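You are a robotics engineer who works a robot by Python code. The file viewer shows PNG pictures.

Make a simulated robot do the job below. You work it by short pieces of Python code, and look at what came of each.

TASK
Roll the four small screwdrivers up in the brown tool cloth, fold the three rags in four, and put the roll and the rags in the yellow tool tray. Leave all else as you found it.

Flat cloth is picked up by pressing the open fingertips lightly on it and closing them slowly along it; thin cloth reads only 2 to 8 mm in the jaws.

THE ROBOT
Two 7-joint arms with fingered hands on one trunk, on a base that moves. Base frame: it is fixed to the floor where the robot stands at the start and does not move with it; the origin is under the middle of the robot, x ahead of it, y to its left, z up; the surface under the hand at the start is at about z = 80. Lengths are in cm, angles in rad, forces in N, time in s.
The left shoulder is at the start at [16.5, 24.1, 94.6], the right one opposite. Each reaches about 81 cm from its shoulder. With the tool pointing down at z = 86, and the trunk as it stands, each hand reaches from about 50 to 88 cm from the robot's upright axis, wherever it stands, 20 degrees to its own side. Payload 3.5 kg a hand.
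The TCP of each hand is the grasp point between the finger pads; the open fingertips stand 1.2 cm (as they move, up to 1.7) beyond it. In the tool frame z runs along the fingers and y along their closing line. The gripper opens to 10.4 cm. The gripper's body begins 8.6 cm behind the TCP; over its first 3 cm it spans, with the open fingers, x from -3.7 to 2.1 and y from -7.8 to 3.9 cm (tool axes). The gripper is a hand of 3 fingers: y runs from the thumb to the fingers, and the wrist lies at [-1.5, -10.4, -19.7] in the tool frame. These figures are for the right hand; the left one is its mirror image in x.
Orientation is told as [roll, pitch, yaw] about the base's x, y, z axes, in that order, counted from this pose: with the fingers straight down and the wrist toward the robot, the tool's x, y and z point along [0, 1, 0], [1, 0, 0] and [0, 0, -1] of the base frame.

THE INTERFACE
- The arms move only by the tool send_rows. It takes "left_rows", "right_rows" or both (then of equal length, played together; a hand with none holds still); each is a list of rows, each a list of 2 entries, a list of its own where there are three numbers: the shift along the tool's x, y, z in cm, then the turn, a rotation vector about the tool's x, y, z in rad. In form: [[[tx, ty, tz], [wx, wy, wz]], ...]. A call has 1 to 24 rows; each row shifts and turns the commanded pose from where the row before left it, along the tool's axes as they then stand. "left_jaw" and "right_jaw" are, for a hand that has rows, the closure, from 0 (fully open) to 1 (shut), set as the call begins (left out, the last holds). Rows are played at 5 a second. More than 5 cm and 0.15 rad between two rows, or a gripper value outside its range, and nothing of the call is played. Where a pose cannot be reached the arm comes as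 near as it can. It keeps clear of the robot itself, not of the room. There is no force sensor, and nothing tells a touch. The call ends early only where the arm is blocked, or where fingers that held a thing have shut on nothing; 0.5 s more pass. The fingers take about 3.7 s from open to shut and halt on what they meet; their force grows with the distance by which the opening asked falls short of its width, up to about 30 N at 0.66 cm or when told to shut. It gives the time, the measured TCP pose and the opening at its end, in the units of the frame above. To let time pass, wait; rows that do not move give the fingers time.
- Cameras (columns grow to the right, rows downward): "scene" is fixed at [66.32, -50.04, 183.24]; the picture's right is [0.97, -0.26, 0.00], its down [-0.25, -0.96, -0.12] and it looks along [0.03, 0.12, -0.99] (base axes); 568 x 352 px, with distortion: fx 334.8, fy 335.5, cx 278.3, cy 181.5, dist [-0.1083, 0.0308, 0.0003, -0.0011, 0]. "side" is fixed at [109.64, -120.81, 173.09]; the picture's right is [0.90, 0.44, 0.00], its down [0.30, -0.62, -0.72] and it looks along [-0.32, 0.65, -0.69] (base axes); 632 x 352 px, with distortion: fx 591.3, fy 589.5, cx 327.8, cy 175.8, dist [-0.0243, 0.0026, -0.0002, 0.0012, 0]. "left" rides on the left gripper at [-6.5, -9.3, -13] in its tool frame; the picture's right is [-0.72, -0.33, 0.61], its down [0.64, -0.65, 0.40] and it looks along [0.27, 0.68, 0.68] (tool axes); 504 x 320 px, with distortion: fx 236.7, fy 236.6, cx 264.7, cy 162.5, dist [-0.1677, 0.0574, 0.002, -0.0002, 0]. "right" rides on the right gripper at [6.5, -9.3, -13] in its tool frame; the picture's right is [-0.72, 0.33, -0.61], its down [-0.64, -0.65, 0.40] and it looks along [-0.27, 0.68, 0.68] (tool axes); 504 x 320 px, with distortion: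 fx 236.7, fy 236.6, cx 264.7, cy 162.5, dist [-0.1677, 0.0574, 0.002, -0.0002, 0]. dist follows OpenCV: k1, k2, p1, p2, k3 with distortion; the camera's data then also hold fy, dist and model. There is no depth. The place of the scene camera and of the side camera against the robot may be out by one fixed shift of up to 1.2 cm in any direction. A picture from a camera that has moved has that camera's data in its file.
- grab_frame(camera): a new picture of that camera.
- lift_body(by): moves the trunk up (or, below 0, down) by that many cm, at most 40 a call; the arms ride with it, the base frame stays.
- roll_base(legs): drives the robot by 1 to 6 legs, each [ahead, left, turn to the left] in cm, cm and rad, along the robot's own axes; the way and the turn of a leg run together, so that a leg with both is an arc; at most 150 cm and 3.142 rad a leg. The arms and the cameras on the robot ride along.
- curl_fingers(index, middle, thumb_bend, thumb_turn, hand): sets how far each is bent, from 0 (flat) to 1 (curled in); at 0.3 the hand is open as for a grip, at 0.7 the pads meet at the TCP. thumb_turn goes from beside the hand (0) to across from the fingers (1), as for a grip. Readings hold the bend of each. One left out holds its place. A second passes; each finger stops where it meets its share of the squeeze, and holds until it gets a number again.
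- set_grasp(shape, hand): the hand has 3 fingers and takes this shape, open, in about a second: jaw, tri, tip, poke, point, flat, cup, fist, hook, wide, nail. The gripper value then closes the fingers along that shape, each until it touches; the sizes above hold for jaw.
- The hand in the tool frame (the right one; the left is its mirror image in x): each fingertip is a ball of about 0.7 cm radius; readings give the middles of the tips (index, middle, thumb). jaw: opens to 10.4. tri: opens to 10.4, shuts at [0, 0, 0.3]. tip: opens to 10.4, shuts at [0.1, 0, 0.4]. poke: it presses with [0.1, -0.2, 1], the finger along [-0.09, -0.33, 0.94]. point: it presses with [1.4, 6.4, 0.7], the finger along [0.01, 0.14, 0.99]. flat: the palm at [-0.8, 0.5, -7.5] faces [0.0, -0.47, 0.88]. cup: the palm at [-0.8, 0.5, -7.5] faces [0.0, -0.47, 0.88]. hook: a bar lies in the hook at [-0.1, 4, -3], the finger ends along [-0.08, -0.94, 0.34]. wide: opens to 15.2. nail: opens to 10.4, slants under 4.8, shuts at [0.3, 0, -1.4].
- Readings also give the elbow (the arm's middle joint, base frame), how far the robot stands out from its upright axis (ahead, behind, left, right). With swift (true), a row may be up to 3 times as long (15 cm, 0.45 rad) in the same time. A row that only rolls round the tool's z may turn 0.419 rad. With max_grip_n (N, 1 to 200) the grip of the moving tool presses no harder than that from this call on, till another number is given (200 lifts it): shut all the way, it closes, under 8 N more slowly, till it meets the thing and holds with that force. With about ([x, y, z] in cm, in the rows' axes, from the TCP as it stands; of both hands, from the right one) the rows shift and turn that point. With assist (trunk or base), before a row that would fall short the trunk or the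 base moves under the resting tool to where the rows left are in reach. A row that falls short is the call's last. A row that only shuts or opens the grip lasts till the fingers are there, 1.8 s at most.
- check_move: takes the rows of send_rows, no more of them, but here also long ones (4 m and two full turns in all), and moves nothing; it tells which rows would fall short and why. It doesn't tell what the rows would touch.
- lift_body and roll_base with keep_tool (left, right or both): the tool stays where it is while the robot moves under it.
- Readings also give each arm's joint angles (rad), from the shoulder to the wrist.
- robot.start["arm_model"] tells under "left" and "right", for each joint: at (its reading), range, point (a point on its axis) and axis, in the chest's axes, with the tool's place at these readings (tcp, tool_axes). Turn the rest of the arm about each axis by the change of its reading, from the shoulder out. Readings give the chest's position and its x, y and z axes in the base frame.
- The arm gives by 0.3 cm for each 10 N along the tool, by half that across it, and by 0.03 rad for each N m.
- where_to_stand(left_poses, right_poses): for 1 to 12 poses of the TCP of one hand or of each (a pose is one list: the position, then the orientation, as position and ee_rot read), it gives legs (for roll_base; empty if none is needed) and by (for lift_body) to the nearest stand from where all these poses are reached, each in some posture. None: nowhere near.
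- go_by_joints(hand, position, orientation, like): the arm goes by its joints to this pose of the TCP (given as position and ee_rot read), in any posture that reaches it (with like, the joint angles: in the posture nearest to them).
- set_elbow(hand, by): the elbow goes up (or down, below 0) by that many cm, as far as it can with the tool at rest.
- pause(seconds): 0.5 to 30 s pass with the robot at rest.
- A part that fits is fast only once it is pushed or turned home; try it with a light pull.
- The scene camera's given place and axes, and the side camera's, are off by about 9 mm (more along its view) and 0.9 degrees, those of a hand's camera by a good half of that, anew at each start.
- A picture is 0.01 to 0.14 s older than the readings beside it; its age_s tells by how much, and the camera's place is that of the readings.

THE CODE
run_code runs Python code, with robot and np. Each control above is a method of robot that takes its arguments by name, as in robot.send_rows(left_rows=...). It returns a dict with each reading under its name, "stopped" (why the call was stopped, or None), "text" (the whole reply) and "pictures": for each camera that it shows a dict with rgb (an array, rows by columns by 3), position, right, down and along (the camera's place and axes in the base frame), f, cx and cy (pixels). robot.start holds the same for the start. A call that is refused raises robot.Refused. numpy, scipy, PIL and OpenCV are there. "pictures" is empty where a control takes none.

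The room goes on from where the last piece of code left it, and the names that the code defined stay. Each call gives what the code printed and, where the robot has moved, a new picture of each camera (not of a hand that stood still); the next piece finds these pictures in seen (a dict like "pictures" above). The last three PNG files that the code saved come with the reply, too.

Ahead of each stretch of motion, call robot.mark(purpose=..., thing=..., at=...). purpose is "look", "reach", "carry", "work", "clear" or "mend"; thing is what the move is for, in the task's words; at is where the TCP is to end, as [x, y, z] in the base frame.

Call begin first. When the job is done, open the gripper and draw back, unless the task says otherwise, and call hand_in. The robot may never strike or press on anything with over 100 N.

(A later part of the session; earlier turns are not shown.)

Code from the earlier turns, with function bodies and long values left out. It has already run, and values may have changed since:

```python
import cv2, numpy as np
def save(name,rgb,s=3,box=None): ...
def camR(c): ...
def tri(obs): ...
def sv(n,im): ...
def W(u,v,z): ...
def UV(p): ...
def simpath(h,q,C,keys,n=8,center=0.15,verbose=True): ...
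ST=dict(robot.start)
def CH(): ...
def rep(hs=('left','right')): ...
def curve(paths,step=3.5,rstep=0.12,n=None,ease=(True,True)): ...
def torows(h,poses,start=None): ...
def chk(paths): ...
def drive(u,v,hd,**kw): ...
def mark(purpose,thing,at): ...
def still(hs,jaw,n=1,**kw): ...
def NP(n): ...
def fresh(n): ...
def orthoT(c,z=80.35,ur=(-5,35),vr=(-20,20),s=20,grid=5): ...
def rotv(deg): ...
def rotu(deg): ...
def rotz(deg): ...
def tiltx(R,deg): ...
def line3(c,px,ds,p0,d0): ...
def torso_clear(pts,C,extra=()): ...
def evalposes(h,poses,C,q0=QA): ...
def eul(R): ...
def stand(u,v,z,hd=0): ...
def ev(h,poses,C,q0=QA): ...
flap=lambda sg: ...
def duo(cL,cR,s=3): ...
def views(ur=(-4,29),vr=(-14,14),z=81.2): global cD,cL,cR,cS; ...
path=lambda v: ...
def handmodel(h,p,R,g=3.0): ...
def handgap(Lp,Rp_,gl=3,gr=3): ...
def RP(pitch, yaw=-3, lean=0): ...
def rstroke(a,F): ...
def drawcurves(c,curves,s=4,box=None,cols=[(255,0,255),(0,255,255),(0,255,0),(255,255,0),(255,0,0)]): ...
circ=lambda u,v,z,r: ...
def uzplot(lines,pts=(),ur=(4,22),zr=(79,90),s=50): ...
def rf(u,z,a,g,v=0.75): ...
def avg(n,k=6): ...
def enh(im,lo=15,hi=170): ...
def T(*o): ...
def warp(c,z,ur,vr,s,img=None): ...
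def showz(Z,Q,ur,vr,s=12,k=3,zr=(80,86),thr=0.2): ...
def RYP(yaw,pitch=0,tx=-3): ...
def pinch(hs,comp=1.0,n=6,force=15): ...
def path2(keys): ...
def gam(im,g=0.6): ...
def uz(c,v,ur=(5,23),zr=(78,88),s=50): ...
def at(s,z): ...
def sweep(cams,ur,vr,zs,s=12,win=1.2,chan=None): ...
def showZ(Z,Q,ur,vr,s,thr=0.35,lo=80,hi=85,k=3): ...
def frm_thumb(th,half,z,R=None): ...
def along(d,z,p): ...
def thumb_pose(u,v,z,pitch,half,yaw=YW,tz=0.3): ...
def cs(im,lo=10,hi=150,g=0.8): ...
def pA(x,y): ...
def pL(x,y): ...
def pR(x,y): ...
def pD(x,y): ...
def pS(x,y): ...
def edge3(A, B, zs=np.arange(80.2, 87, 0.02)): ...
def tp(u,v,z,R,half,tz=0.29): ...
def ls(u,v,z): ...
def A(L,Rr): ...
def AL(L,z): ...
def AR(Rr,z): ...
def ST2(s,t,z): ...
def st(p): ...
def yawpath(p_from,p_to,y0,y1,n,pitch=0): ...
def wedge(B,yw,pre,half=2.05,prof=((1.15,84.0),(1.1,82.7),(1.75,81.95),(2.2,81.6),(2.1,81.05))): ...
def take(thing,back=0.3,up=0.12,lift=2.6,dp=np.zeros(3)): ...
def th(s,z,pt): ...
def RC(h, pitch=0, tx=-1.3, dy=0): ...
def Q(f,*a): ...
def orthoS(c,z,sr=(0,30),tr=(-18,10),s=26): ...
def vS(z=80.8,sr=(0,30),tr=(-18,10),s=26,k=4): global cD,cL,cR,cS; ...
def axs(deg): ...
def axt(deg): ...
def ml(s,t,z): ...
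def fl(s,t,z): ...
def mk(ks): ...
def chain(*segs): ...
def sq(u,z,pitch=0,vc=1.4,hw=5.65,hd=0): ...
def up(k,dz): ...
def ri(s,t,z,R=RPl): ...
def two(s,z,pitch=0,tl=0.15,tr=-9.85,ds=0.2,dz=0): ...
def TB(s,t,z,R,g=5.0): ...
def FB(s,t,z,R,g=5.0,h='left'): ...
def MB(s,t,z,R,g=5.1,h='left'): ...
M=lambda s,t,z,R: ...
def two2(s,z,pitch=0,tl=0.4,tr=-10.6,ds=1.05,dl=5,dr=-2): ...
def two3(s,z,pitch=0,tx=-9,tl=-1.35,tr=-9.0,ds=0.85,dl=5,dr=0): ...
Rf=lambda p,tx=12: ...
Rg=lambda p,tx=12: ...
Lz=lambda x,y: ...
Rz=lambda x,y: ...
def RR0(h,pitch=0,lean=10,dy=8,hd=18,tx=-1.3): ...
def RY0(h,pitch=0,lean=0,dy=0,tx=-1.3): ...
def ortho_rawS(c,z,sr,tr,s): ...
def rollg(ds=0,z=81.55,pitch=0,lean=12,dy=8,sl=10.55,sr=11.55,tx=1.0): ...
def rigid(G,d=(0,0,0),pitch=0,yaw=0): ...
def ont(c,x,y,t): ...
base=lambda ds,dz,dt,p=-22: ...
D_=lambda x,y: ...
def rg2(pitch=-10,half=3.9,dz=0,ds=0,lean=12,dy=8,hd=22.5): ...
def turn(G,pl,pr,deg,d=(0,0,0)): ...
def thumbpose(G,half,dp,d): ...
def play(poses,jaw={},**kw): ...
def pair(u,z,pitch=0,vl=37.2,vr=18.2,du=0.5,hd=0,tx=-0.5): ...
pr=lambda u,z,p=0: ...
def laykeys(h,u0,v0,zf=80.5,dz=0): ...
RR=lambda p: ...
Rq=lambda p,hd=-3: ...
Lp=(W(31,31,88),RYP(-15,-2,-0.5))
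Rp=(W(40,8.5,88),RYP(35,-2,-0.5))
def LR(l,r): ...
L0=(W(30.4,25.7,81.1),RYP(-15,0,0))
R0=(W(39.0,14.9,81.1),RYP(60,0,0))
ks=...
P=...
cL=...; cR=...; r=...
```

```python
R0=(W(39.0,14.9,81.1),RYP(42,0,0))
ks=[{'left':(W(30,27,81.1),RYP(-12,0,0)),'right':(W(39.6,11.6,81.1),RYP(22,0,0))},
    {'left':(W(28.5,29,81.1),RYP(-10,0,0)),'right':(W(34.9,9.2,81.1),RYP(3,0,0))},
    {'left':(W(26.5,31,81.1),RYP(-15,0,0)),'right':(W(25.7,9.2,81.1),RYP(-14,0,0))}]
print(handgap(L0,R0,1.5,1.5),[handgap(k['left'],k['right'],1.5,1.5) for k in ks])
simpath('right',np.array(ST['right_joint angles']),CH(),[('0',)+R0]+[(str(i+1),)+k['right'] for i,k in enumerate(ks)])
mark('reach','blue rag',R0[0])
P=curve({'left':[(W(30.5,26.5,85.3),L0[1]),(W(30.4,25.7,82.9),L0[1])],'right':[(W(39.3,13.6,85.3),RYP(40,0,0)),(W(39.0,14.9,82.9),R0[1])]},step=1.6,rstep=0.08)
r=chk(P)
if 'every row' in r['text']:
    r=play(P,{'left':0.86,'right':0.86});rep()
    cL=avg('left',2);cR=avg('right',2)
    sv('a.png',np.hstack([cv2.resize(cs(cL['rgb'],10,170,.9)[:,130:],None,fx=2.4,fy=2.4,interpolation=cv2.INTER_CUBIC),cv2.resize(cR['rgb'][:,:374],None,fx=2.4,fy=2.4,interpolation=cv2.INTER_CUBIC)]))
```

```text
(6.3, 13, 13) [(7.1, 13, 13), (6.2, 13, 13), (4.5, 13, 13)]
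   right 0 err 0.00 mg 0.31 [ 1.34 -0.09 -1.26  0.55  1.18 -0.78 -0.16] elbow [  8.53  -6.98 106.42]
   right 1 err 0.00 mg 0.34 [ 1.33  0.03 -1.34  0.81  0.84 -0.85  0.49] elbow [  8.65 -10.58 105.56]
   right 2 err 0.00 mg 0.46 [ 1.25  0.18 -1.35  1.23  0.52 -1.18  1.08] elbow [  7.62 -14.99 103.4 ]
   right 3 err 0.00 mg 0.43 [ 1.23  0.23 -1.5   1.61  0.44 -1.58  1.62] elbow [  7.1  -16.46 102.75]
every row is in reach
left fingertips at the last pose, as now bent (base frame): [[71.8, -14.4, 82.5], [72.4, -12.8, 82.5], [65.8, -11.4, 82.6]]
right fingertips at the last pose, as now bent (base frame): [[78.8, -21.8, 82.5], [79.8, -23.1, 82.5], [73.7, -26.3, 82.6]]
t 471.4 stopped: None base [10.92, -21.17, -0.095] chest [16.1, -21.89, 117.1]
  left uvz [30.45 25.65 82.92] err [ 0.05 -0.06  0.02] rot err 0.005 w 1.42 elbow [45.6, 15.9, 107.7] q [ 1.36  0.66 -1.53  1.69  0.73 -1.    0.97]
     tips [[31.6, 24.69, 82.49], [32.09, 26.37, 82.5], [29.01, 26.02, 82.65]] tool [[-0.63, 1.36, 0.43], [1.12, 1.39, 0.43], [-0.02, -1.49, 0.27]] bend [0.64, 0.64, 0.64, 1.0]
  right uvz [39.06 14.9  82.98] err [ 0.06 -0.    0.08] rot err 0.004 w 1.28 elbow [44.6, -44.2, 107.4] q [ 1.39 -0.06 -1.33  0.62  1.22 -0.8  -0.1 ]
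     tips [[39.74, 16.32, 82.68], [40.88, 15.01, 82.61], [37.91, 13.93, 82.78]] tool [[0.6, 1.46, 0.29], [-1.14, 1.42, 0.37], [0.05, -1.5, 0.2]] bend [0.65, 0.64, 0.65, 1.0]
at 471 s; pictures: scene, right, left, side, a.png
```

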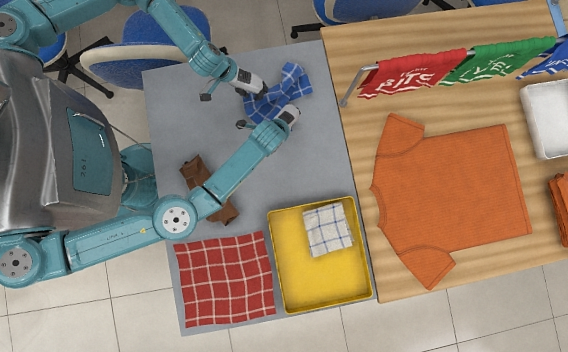

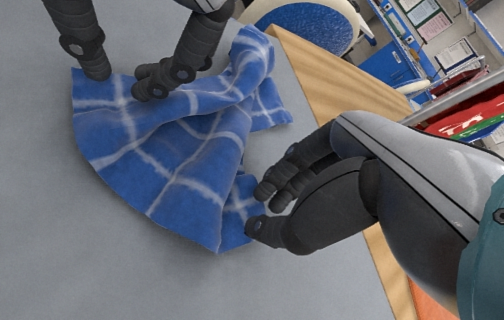

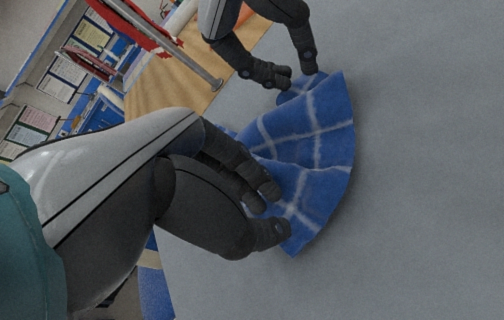

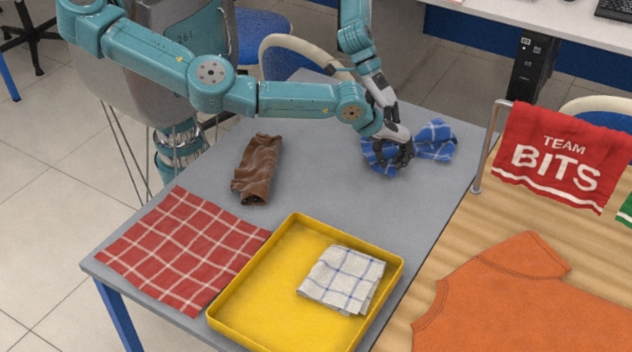

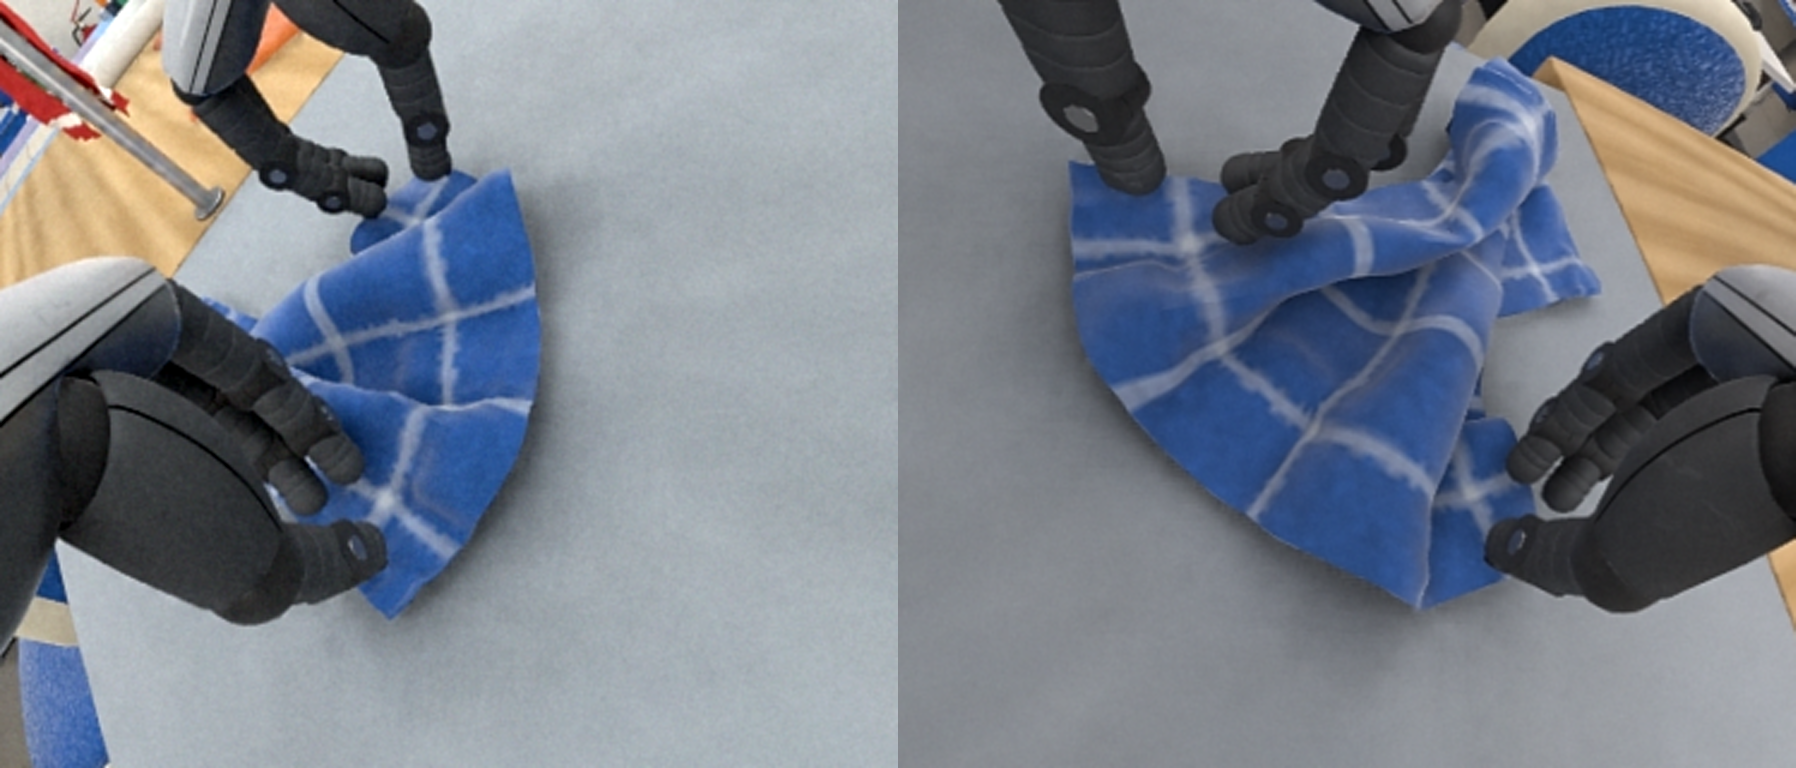

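```python
mark('work','spread the blue rag',W(35,9.8,81.1))
L0=(W(30.4,25.7,81.15),RYP(-15,0,0));R0=(W(38.2,14.9,81.08),RYP(42,0,0))
P=chain(({'left':[(W(30.4,25.7,82.0),L0[1]),L0],'right':[(W(38.3,14.9,82.0),R0[1]),R0]},dict(n=4,ease=(False,True))),
        ({'left':[(W(30,27,81.15),RYP(-12,0,0)),(W(28.5,29,81.15),RYP(-10,0,0))],'right':[(W(38.6,12,81.08),RYP(22,0,0)),(W(34.8,9.8,81.08),RYP(3,0,0))]},dict(step=1.3,rstep=0.08)))
r=chk(P)
if 'every row' in r['text']:
    r=play(P);rep()
    views((20,56),(2,42),81)
```

```text
every row is in reach
left fingertips at the last pose, as now bent (base frame): [[68.5, -10.2, 80.7], [68.9, -8.5, 80.7], [65.9, -8.8, 80.8]]
right fingertips at the last pose, as now bent (base frame): [[73.3, -28.4, 80.7], [73.2, -30.1, 80.7], [70.3, -28.9, 80.8]]
t 474.9 stopped: None base [10.92, -21.17, -0.095] chest [16.04, -21.88, 117.16]
  left uvz [28.48 28.98 81.19] err [-0.02 -0.02  0.04] rot err 0.003 w 1.51 elbow [43.8, 18.4, 107.1] q [ 1.31  0.76 -1.54  1.77  0.64 -1.01  1.09]
     tips [[29.73, 28.09, 80.85], [30.06, 29.83, 80.89], [27.18, 29.18, 80.99]] tool [[-0.66, 1.39, 0.34], [1.11, 1.41, 0.3], [-0.03, -1.31, 0.2]] bend [0.66, 0.65, 0.65, 1.0]
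  right uvz [34.9   9.9  81.38] err [0.11 0.09 0.3 ] rot err 0.004 w 1.45 elbow [43.6, -51.0, 105.7] q [ 1.35  0.17 -1.51  1.22  0.62 -1.13  1.18]
     tips [[36.32, 10.58, 81.1], [36.38, 8.84, 81.02], [33.31, 9.8, 81.06]] tool [[0.6, 1.46, 0.29], [-1.14, 1.42, 0.37], [-0.02, -1.59, 0.31]] bend [0.64, 0.64, 0.64, 1.0]
at 475 s; pictures: scene, right, left, side, a.png, b.png
```

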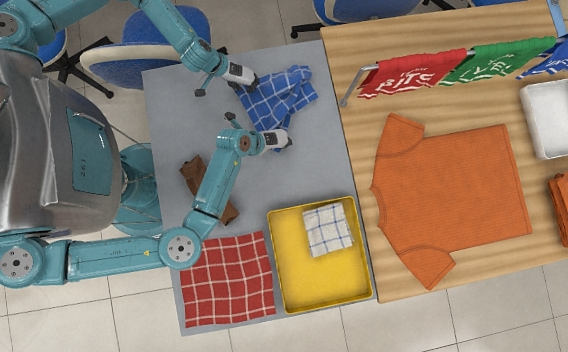

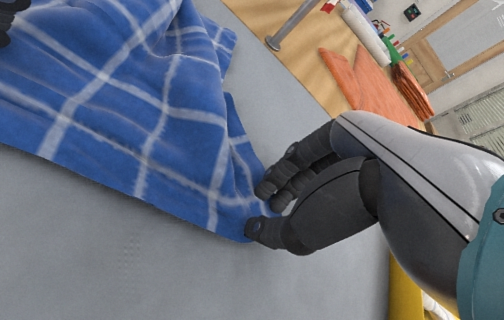

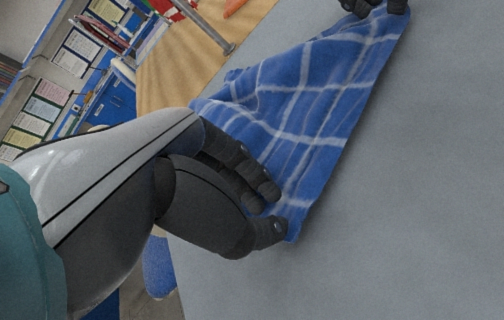

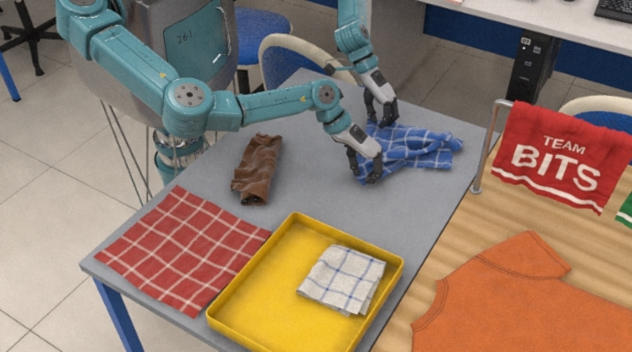

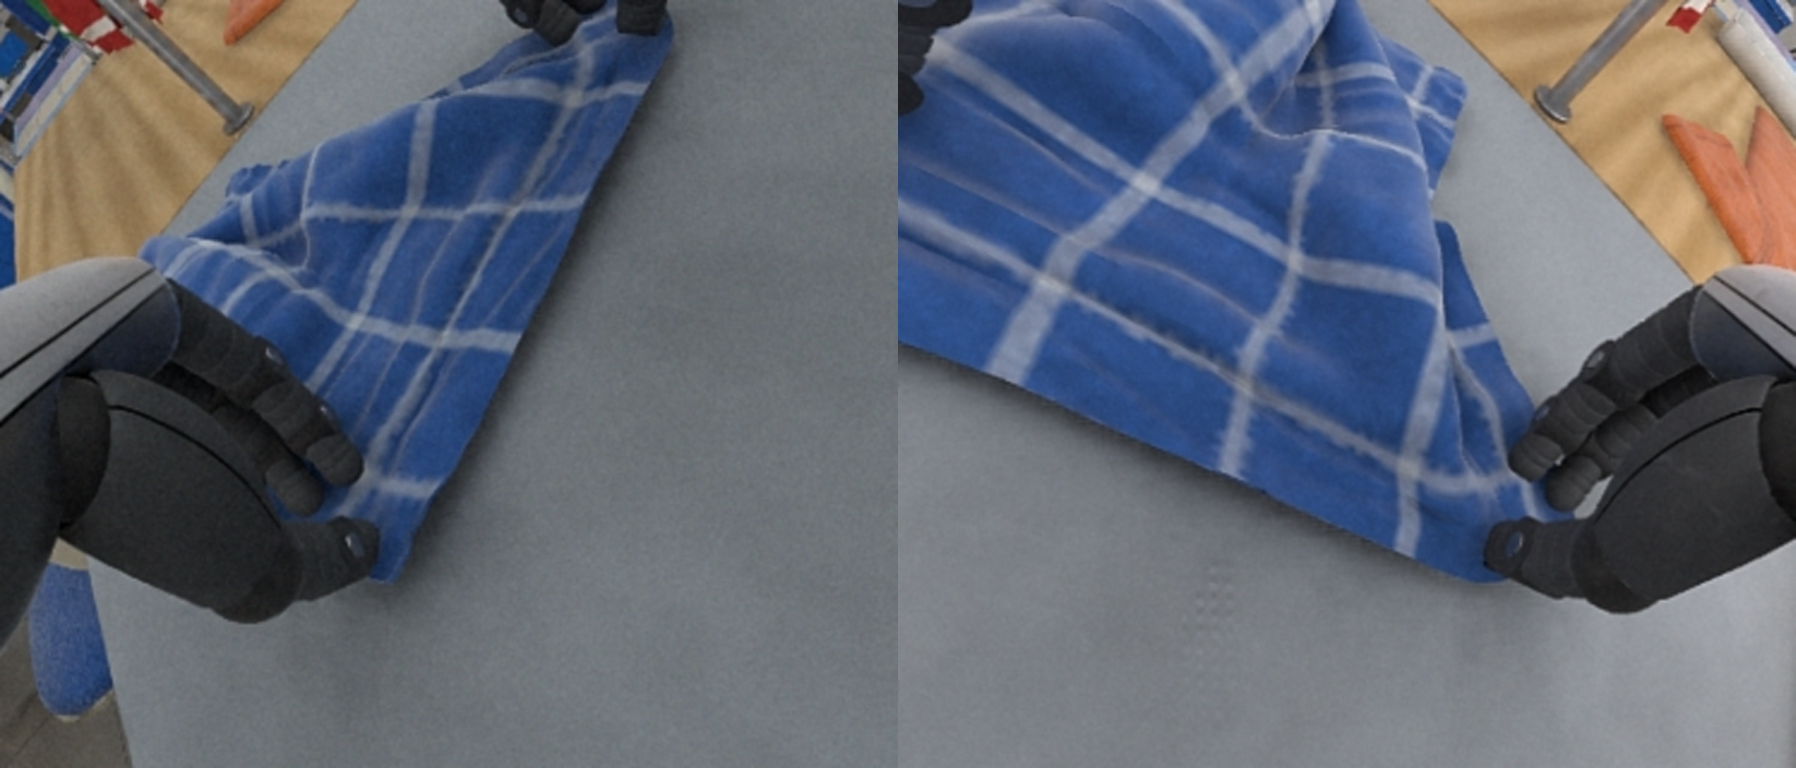

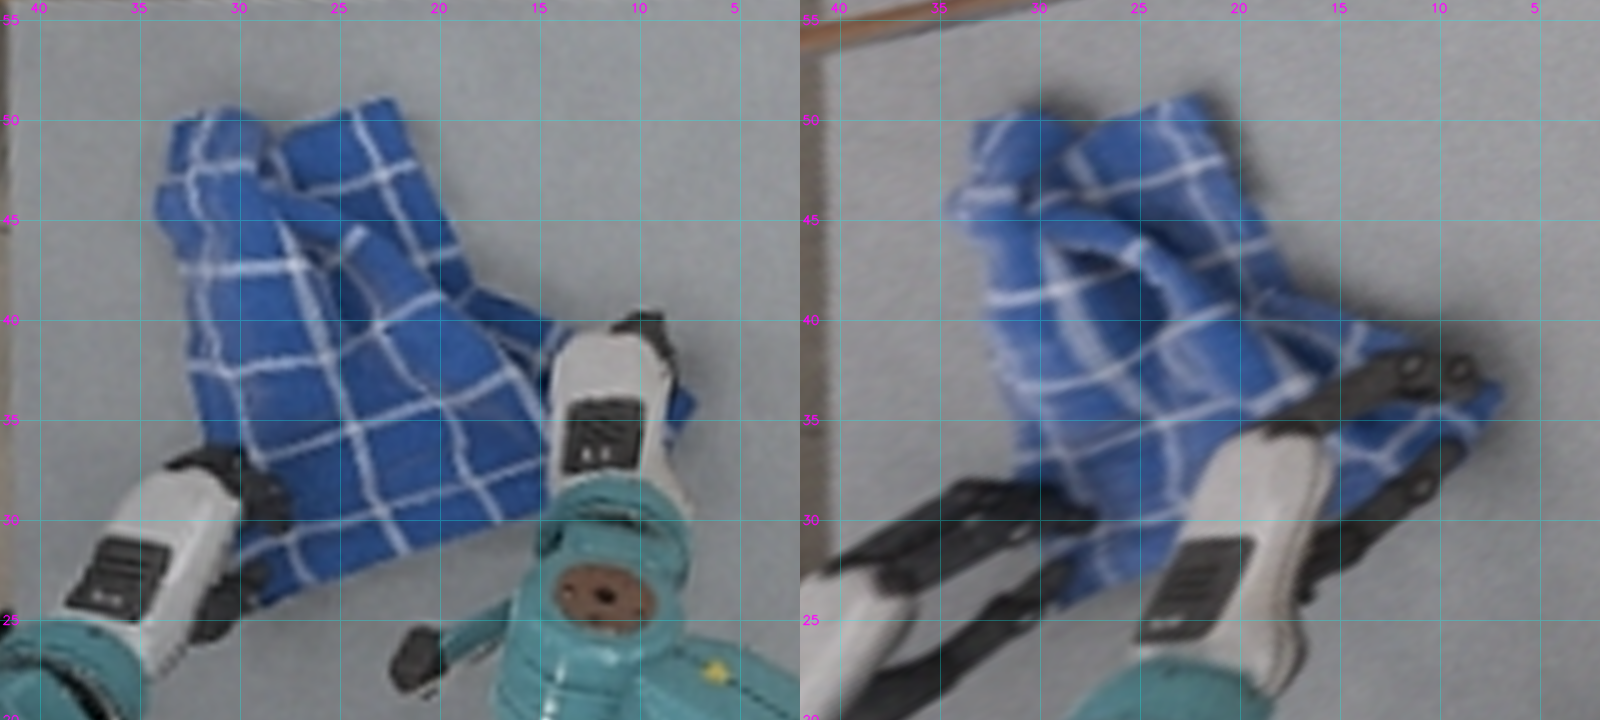

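```python
mark('work','spread the blue rag',W(24.3,9.6,81.1))
P=curve({'left':[(W(26.8,30,81.1),RYP(-14,0,0)),(W(24.8,30.8,81.1),RYP(-18,0,0))],'right':[(W(30,9.3,81.08),RYP(-8,0,0)),(W(24.3,9.6,81.08),RYP(-18,0,0))]},step=1.5,rstep=0.08)
print(handgap(P['left'][-1],P['right'][-1],1.5,1.5))
r=chk(P)
if 'every row' in r['text']:
    r=play(P);rep()
    views((18,54),(2,42),81)
```

```text
(4.3, 13, 13)
every row is in reach
left fingertips at the last pose, as now bent (base frame): [[64.8, -8.2, 80.8], [65.5, -6.7, 80.8], [62.5, -6.6, 80.9]]
right fingertips at the last pose, as now bent (base frame): [[62.9, -28.2, 80.7], [62.2, -29.7, 80.7], [59.9, -27.5, 80.8]]
t 477.5 stopped: None base [10.92, -21.17, -0.095] chest [16.08, -21.89, 117.05]
  left uvz [24.8  30.63 81.24] err [-0.02 -0.17  0.14] rot err 0.004 w 1.54 elbow [41.3, 21.9, 107.8] q [ 1.29  0.9  -1.55  1.92  0.66 -0.92  0.98]
     tips [[25.92, 29.61, 80.79], [26.63, 31.1, 80.8], [23.32, 31.15, 80.93]] tool [[-0.62, 1.39, 0.45], [1.02, 1.6, 0.44], [0.03, -1.56, 0.31]] bend [0.65, 0.64, 0.64, 1.0]
  right uvz [24.39  9.69 81.35] err [0.1  0.08 0.27] rot err 0.006 w 1.48 elbow [42.1, -51.8, 102.8] q [ 1.24  0.21 -1.52  1.64  0.45 -1.65  1.71]
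     tips [[25.97, 9.81, 81.07], [25.48, 8.18, 80.96], [22.87, 10.16, 81.04]] tool [[0.6, 1.46, 0.29], [-1.11, 1.5, 0.39], [-0.02, -1.59, 0.31]] bend [0.64, 0.64, 0.64, 1.0]
at 478 s; pictures: scene, right, left, side, a.png, b.png
```

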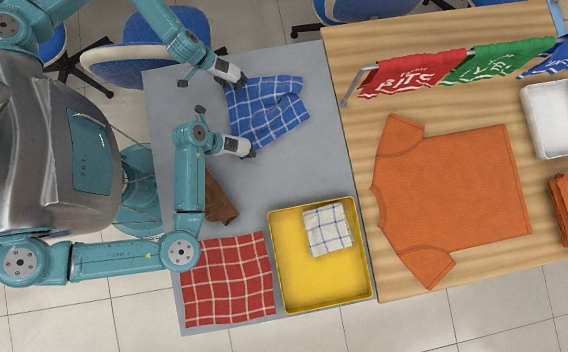

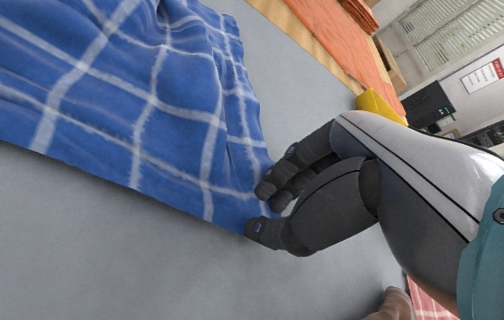

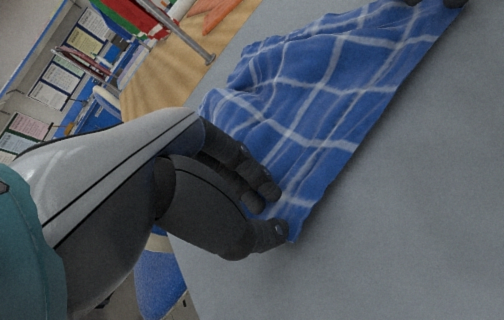

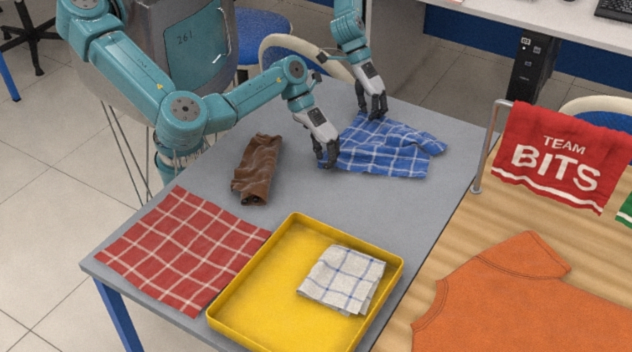

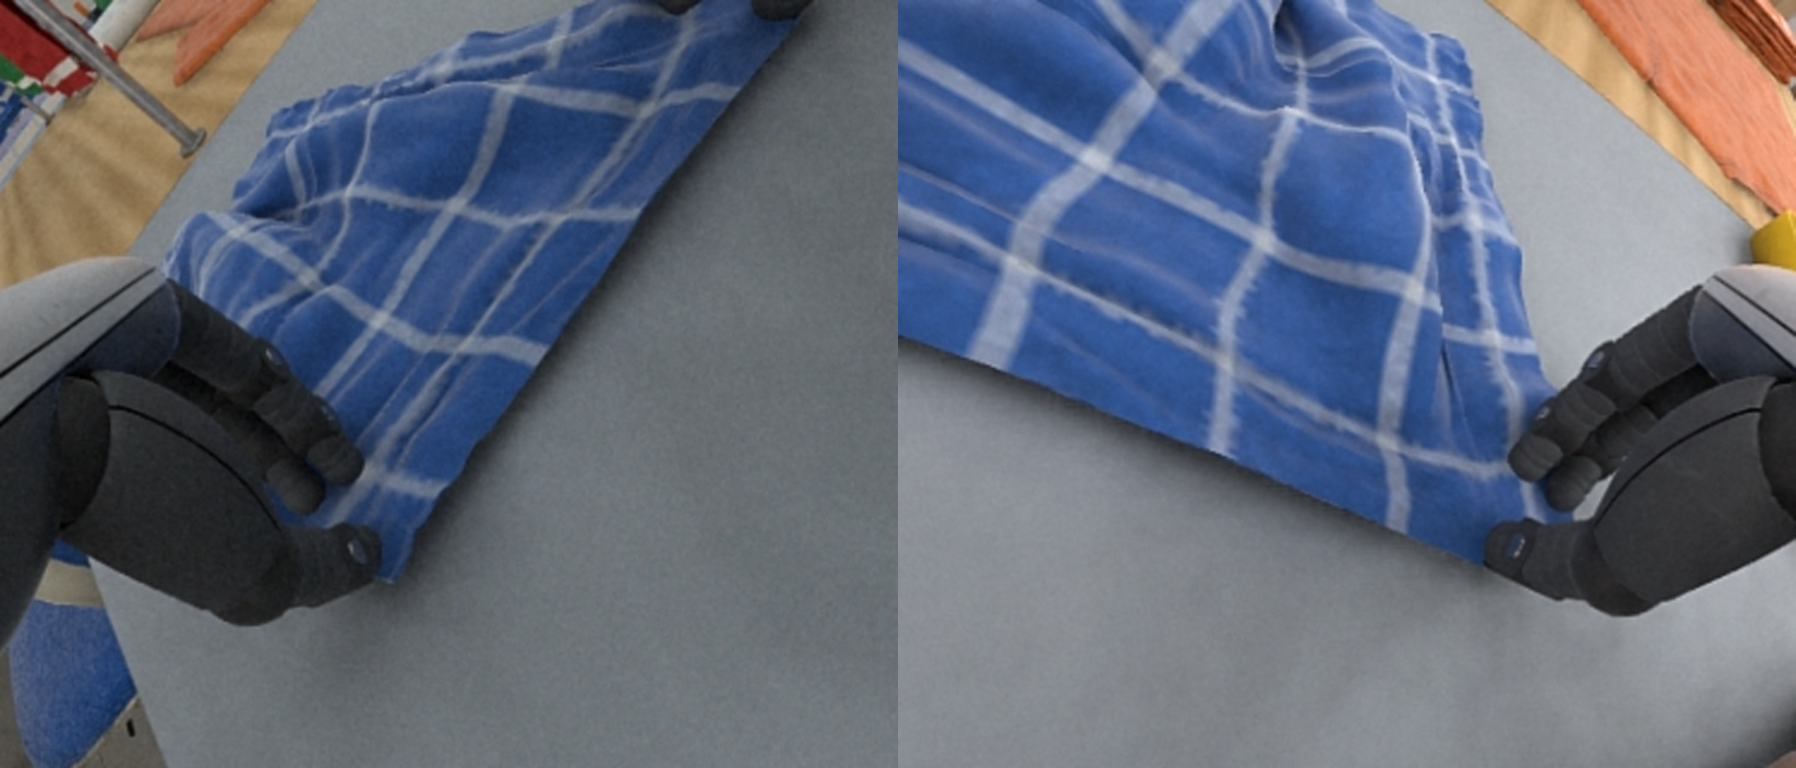

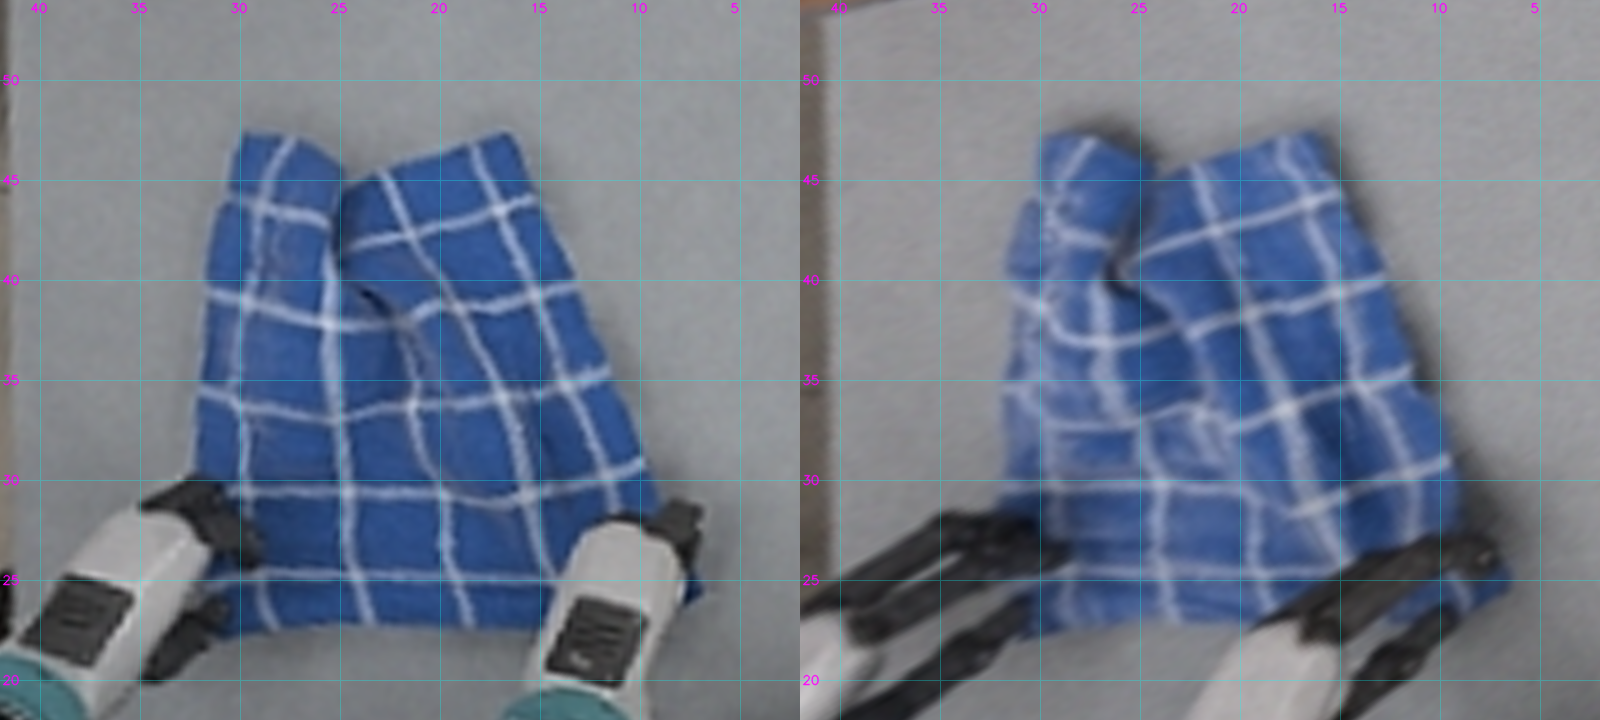

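```python
def TH(h,u,v,z,R,ty=-1.5): return (W(u,v,z)-R@np.array([0,ty,0.27]),R)
Lq=lambda lean,dy:RY0('left',-18,lean,dy,0);Rq=lambda lean,dy:RY0('right',-18,lean,dy,0)
k0={'left':TH('left',43.9,29.0,80.68,Lq(12,4)),'right':TH('right',44.2,17.2,80.78,Rq(12,4))}
k1={'left':TH('left',46.3,31.4,80.68,Lq(6,0)),'right':TH('right',46.2,10.0,80.78,Rq(6,0))}
print(handgap(k0['left'],k0['right'],1.5,1.5),handgap(k1['left'],k1['right'],1.5,1.5))
for h in ('left','right'):
    simpath(h,np.array(ST[h+'_joint angles']),CH(),[('up',)+up(k0,4)[h],('0',)+k0[h],('1',)+k1[h]])
    p,R=k0[h];print([UV(p+R@np.array(t)).round(2) for t in ST[h+'_fingertips']])
```

```text
(0.5, 13, 13) (6.0, 13, 13)
   left up err 0.00 mg 0.67 [ 1.2   0.51 -1.19  1.16  0.6  -0.58  0.84] elbow [  5.09  48.22 103.83]
   left 0 err 0.00 mg 0.85 [ 1.11  0.45 -1.11  1.05  0.56 -0.5   0.77] elbow [  4.53  46.48 101.45]
   left 1 err 0.00 mg 0.77 [ 1.15  0.37 -1.06  0.89  0.46 -0.56  0.76] elbow [  5.79  44.14 102.01]
[array([46.6 , 28.16, 81.55]), array([47.01, 29.75, 81.34]), array([43.86, 29.03, 80.62])]
   right up err 0.00 mg 0.27 [ 1.34 -0.13 -1.38  0.61  0.39 -0.61  1.16] elbow [  8.13  -5.58 106.16]
   right 0 err 0.02 mg 0.08 [ 1.31 -0.32 -1.37  0.2   0.43 -0.37  1.07] elbow [  6.2   -0.23 106.07]
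   right 1 err 0.00 mg 0.14 [ 1.3  -0.14 -1.33  0.42  0.33 -0.54  1.11] elbow [  7.73  -5.52 105.22]
[array([46.92, 17.99, 81.82]), array([47.21, 16.35, 81.44]), array([44.13, 17.18, 80.71])]
at 478 s; pictures: none, as the robot has not moved
```

```python
Lq=lambda lean,dy:RY0('left',-27,lean,dy,0);Rq=lambda lean,dy:RY0('right',-27,lean,dy,0)
k0={'left':TH('left',43.9,29.0,80.68,Lq(17,10)),'right':TH('right',43.6,17.0,80.78,Rq(15,6))}
k1={'left':TH('left',46.3,31.4,80.68,Lq(9,3)),'right':TH('right',45.5,10.0,80.78,Rq(8,2))}
print(handgap(k0['left'],k0['right'],1.5,1.5),handgap(k1['left'],k1['right'],1.5,1.5))
for h in ('left','right'):
    simpath(h,np.array(ST[h+'_joint angles']),CH(),[('up',)+up(k0,4)[h],('0',)+k0[h],('1',)+k1[h]])
    p,R=k0[h];print([UV(p+R@np.array(t)).round(2) for t in ST[h+'_fingertips']], UV(p+R@np.array([6.5*(1 if h=='right' else -1),-9.3,-13])))
```

```text
(3.8, 13, 13) (8.0, 13, 13)
   left up err 0.00 mg 0.66 [ 1.13  0.57 -1.18  1.19  0.5  -0.3   0.84] elbow [  3.37  49.88 102.47]
   left 0 err 0.00 mg 0.91 [ 1.05  0.51 -1.13  1.06  0.5  -0.21  0.76] elbow [  3.06  48.06 100.45]
   left 1 err 0.00 mg 0.80 [ 1.02  0.4  -0.93  0.97  0.27 -0.38  0.8 ] elbow [ 3.6  45.35 99.4 ]
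[array([46.27, 27.88, 82.06]), array([46.91, 29.4 , 81.88]), array([43.87, 29.03, 80.61])] [29.62 28.05 89.3 ]
   right up err 0.00 mg 0.40 [ 1.24 -0.01 -1.35  0.86  0.01 -0.59  1.42] elbow [  7.5   -9.42 103.22]
   right 0 err 0.00 mg 0.31 [ 1.17 -0.09 -1.29  0.68 -0.15 -0.47  1.47] elbow [  6.26  -7.05 101.61]
   right 1 err 0.00 mg 0.33 [ 1.18  0.02 -1.26  0.75 -0.1  -0.57  1.39] elbow [  6.73 -10.22 101.64]
[array([46.07, 17.88, 82.28]), array([46.51, 16.27, 81.9 ]), array([43.54, 16.98, 80.7 ])] [29.6  19.02 89.67]
at 478 s; pictures: none, as the robot has not moved
```

```python
mark('reach','blue rag',k0['right'][0])
kA={'left':(W(25.3,30.8,83.4),RYP(-17,-2,0)),'right':(W(24.8,9.7,83.4),RYP(-16,-2,0))}
kB={'left':(W(36,30.3,86.5),RY0('left',-16,10,12,0)),'right':(W(36,13,86.5),RY0('right',-16,9,-2,0))}
P=curve(mk([kA,kB,up(k0,3.8),up(k0,1.6)]),step=2.4,rstep=0.1)
print([handgap(a,b,1.5,1.5)[0] for a,b in zip(P['left'],P['right'])])
r=chk(P)
if 'every row' in r['text']:
    r=play(P);rep()
    views((18,54),(2,42),81)
```

```text
[4.2, 4.1, 4.3, 4.6, 5.0, 5.3, 5.4, 5.0, 4.5, 4.0, 3.8, 3.8, 3.8]
every row is in reach
left fingertips at the last pose, as now bent (base frame): [[84.9, -11.9, 83.7], [85.5, -10.4, 83.4], [82.6, -10.6, 82.2]]
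right fingertips at the last pose, as now bent (base frame): [[83.8, -21.9, 83.8], [84.1, -23.5, 83.5], [81.2, -22.6, 82.3]]
t 480.7 stopped: None base [10.92, -21.17, -0.095] chest [16.12, -21.89, 117.05]
  left uvz [45.1  28.74 83.23] err [ 0.03 -0.1  -0.02] rot err 0.005 w 1.28 elbow [44.6, 13.2, 102.6] q [ 1.15  0.56 -1.29  1.11  0.34 -0.21  1.06]
     tips [[46.3, 27.78, 83.64], [46.95, 29.29, 83.46], [43.89, 28.91, 82.05]] tool [[-0.62, 1.39, 0.45], [1.02, 1.6, 0.44], [0.02, -1.64, 0.43]] bend [0.65, 0.64, 0.65, 1.0]
  right uvz [44.8  17.03 83.33] err [ 0.   -0.05  0.  ] rot err 0.002 w 1.39 elbow [43.1, -44.6, 103.6] q [ 1.27 -0.04 -1.51  0.77 -0.02 -0.53  1.59]
     tips [[46.08, 17.83, 83.88], [46.52, 16.22, 83.5], [43.74, 16.85, 82.33]] tool [[0.6, 1.46, 0.29], [-1.11, 1.5, 0.39], [-0.13, -1.42, 0.35]] bend [0.64, 0.64, 0.65, 1.0]
at 481 s; pictures: scene, right, left, side, a.png, b.png
```

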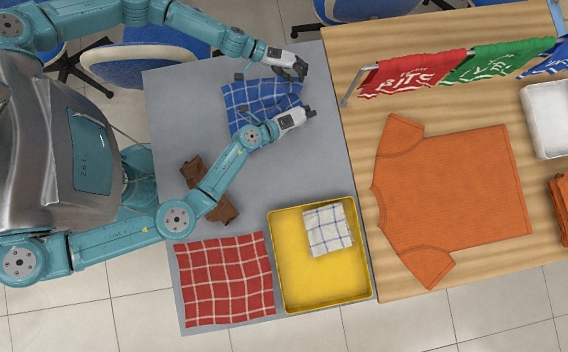

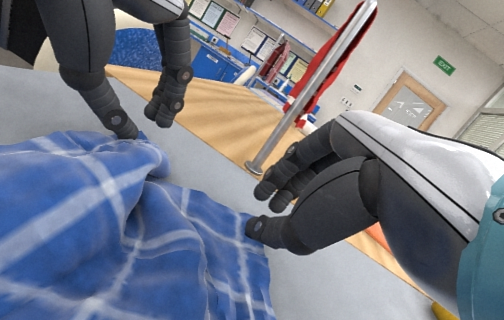

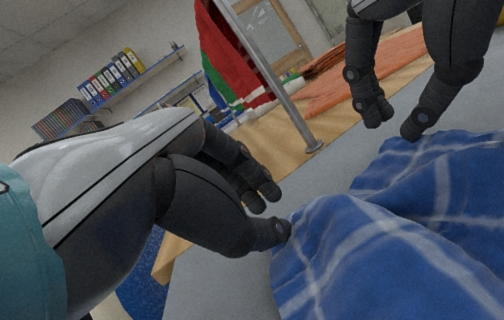

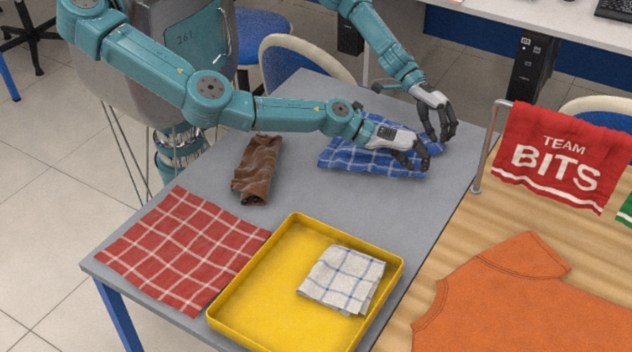

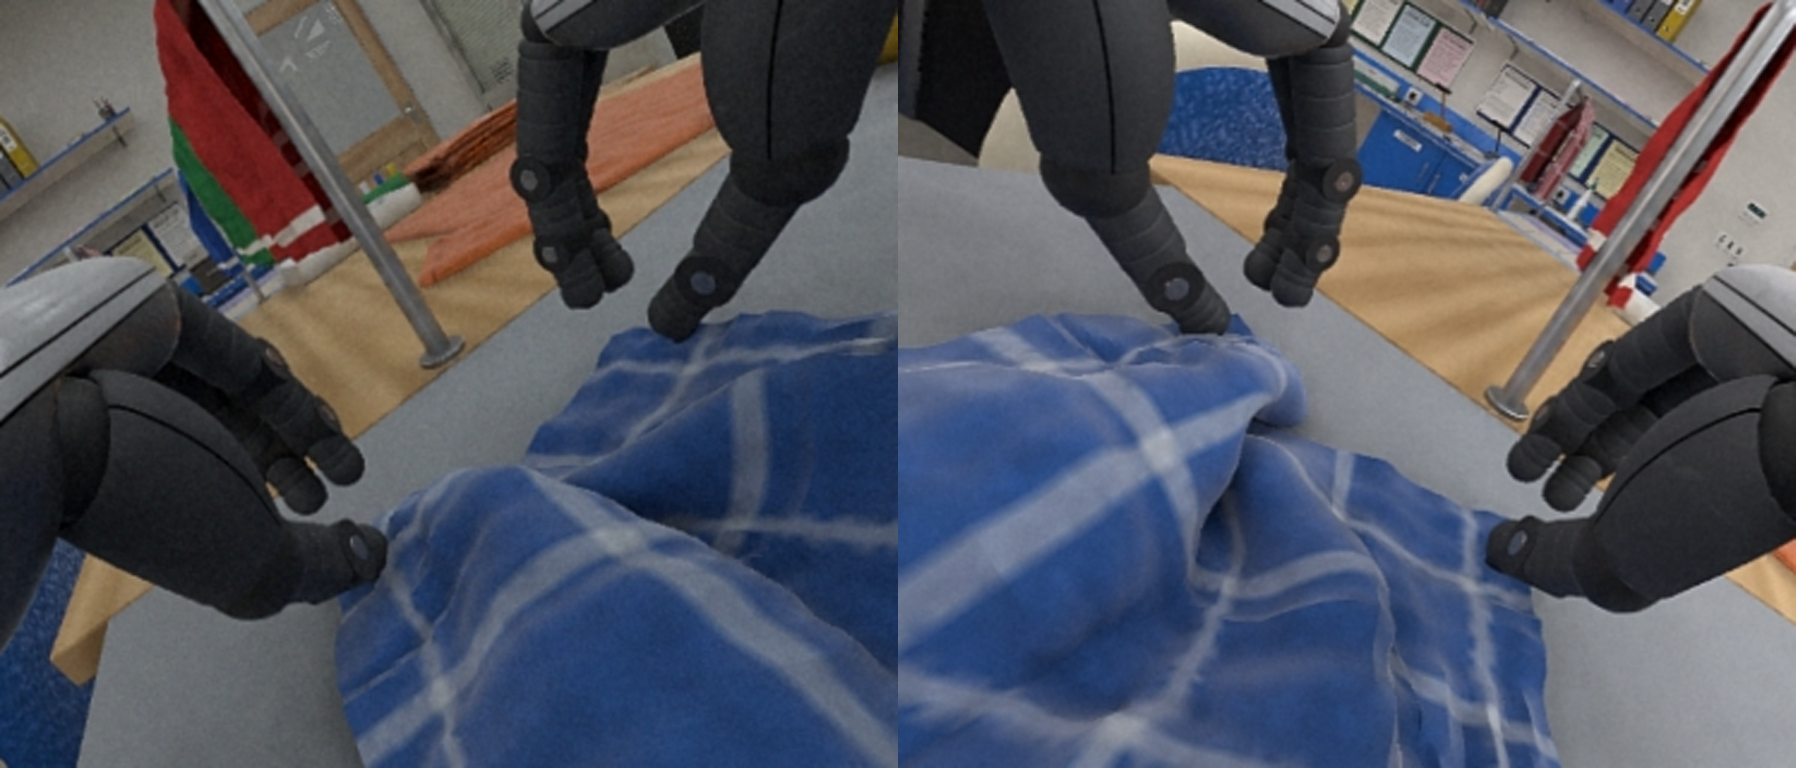

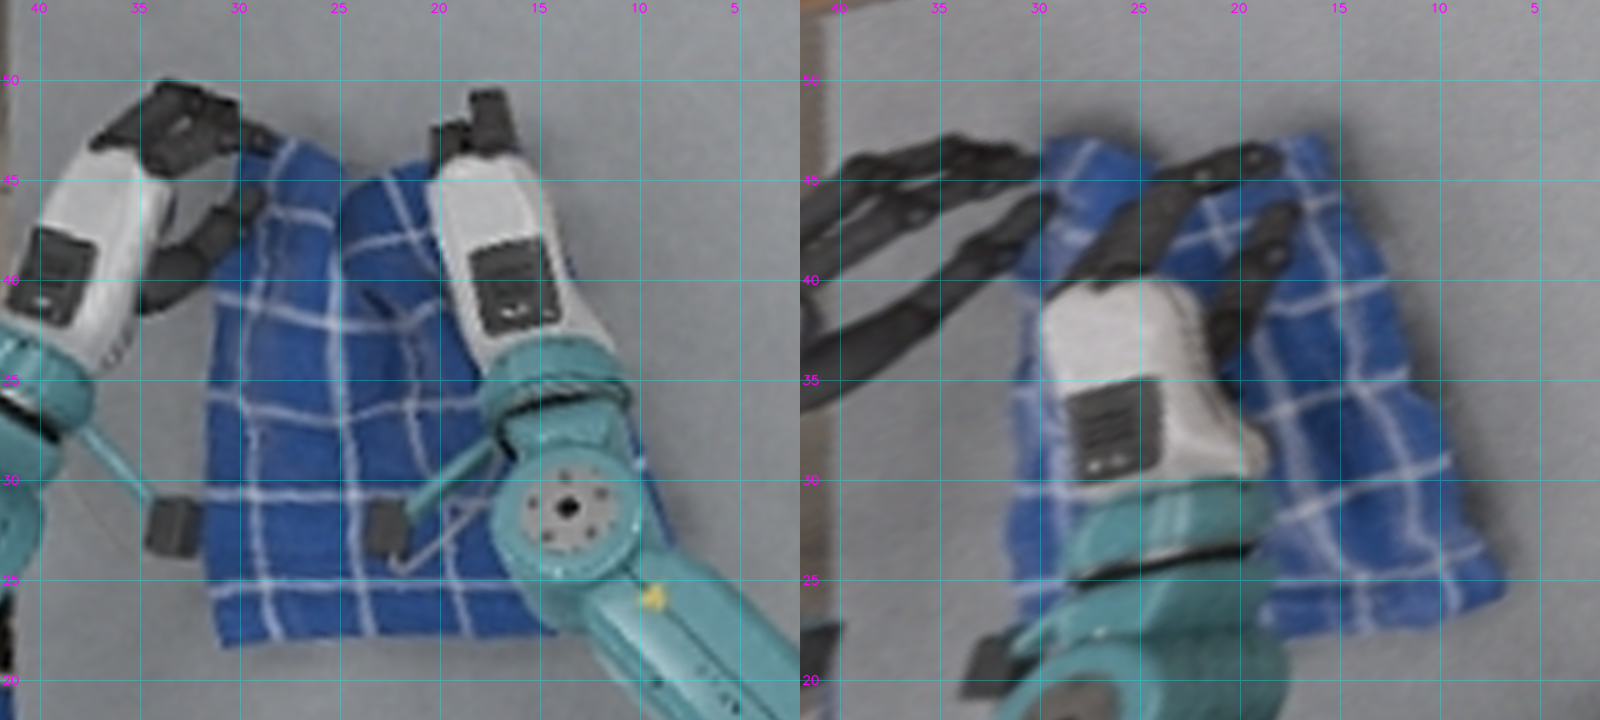

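```python
k0={'left':TH('left',43.9,29.1,80.86,Lq(17,10)),'right':TH('right',43.6,17.0,80.78,Rq(15,6))}
k1={'left':TH('left',44.9,31.6,80.86,Lq(11,4)),'right':TH('right',45.7,10.8,80.78,Rq(9,2))}
mark('work','spread the blue rag',k1['right'][0])
P=chain((mk([k0]),dict(n=4,ease=(False,True))),(mk([k1]),dict(step=1.0,rstep=0.05)))
r=chk(P)
if 'every row' in r['text']:
    r=play(P);rep()
    views((18,54),(2,42),81)
```

```text
every row is in reach
left fingertips at the last pose, as now bent (base frame): [[86.3, -9.2, 82.1], [86.8, -7.6, 81.9], [83.9, -8.2, 80.7]]
right fingertips at the last pose, as now bent (base frame): [[85.4, -28.4, 82.1], [85.6, -30.1, 81.9], [82.8, -29.0, 80.8]]
t 483.8 stopped: None base [10.92, -21.17, -0.095] chest [16.05, -21.88, 117.06]
  left uvz [46.09 31.45 81.93] err [-0.02 -0.1   0.14] rot err 0.003 w 1.45 elbow [44.4, 12.3, 101.6] q [ 1.11  0.52 -1.2   1.07  0.2  -0.35  1.13]
     tips [[47.42, 30.66, 82.27], [47.85, 32.25, 82.15], [44.97, 31.51, 80.99]] tool [[-0.62, 1.39, 0.45], [1.02, 1.6, 0.44], [0.02, -1.43, 0.31]] bend [0.65, 0.64, 0.64, 1.0]
  right uvz [46.95 10.93 81.99] err [0.05 0.12 0.28] rot err 0.004 w 1.51 elbow [43.2, -45.9, 103.7] q [ 1.28  0.01 -1.52  0.7   0.   -0.55  1.59]
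     tips [[48.32, 11.62, 82.48], [48.58, 9.95, 82.2], [45.72, 10.91, 81.03]] tool [[0.6, 1.46, 0.29], [-1.11, 1.5, 0.39], [-0.01, -1.54, 0.29]] bend [0.64, 0.64, 0.64, 1.0]
at 484 s; pictures: scene, right, left, side, a.png, b.png
```

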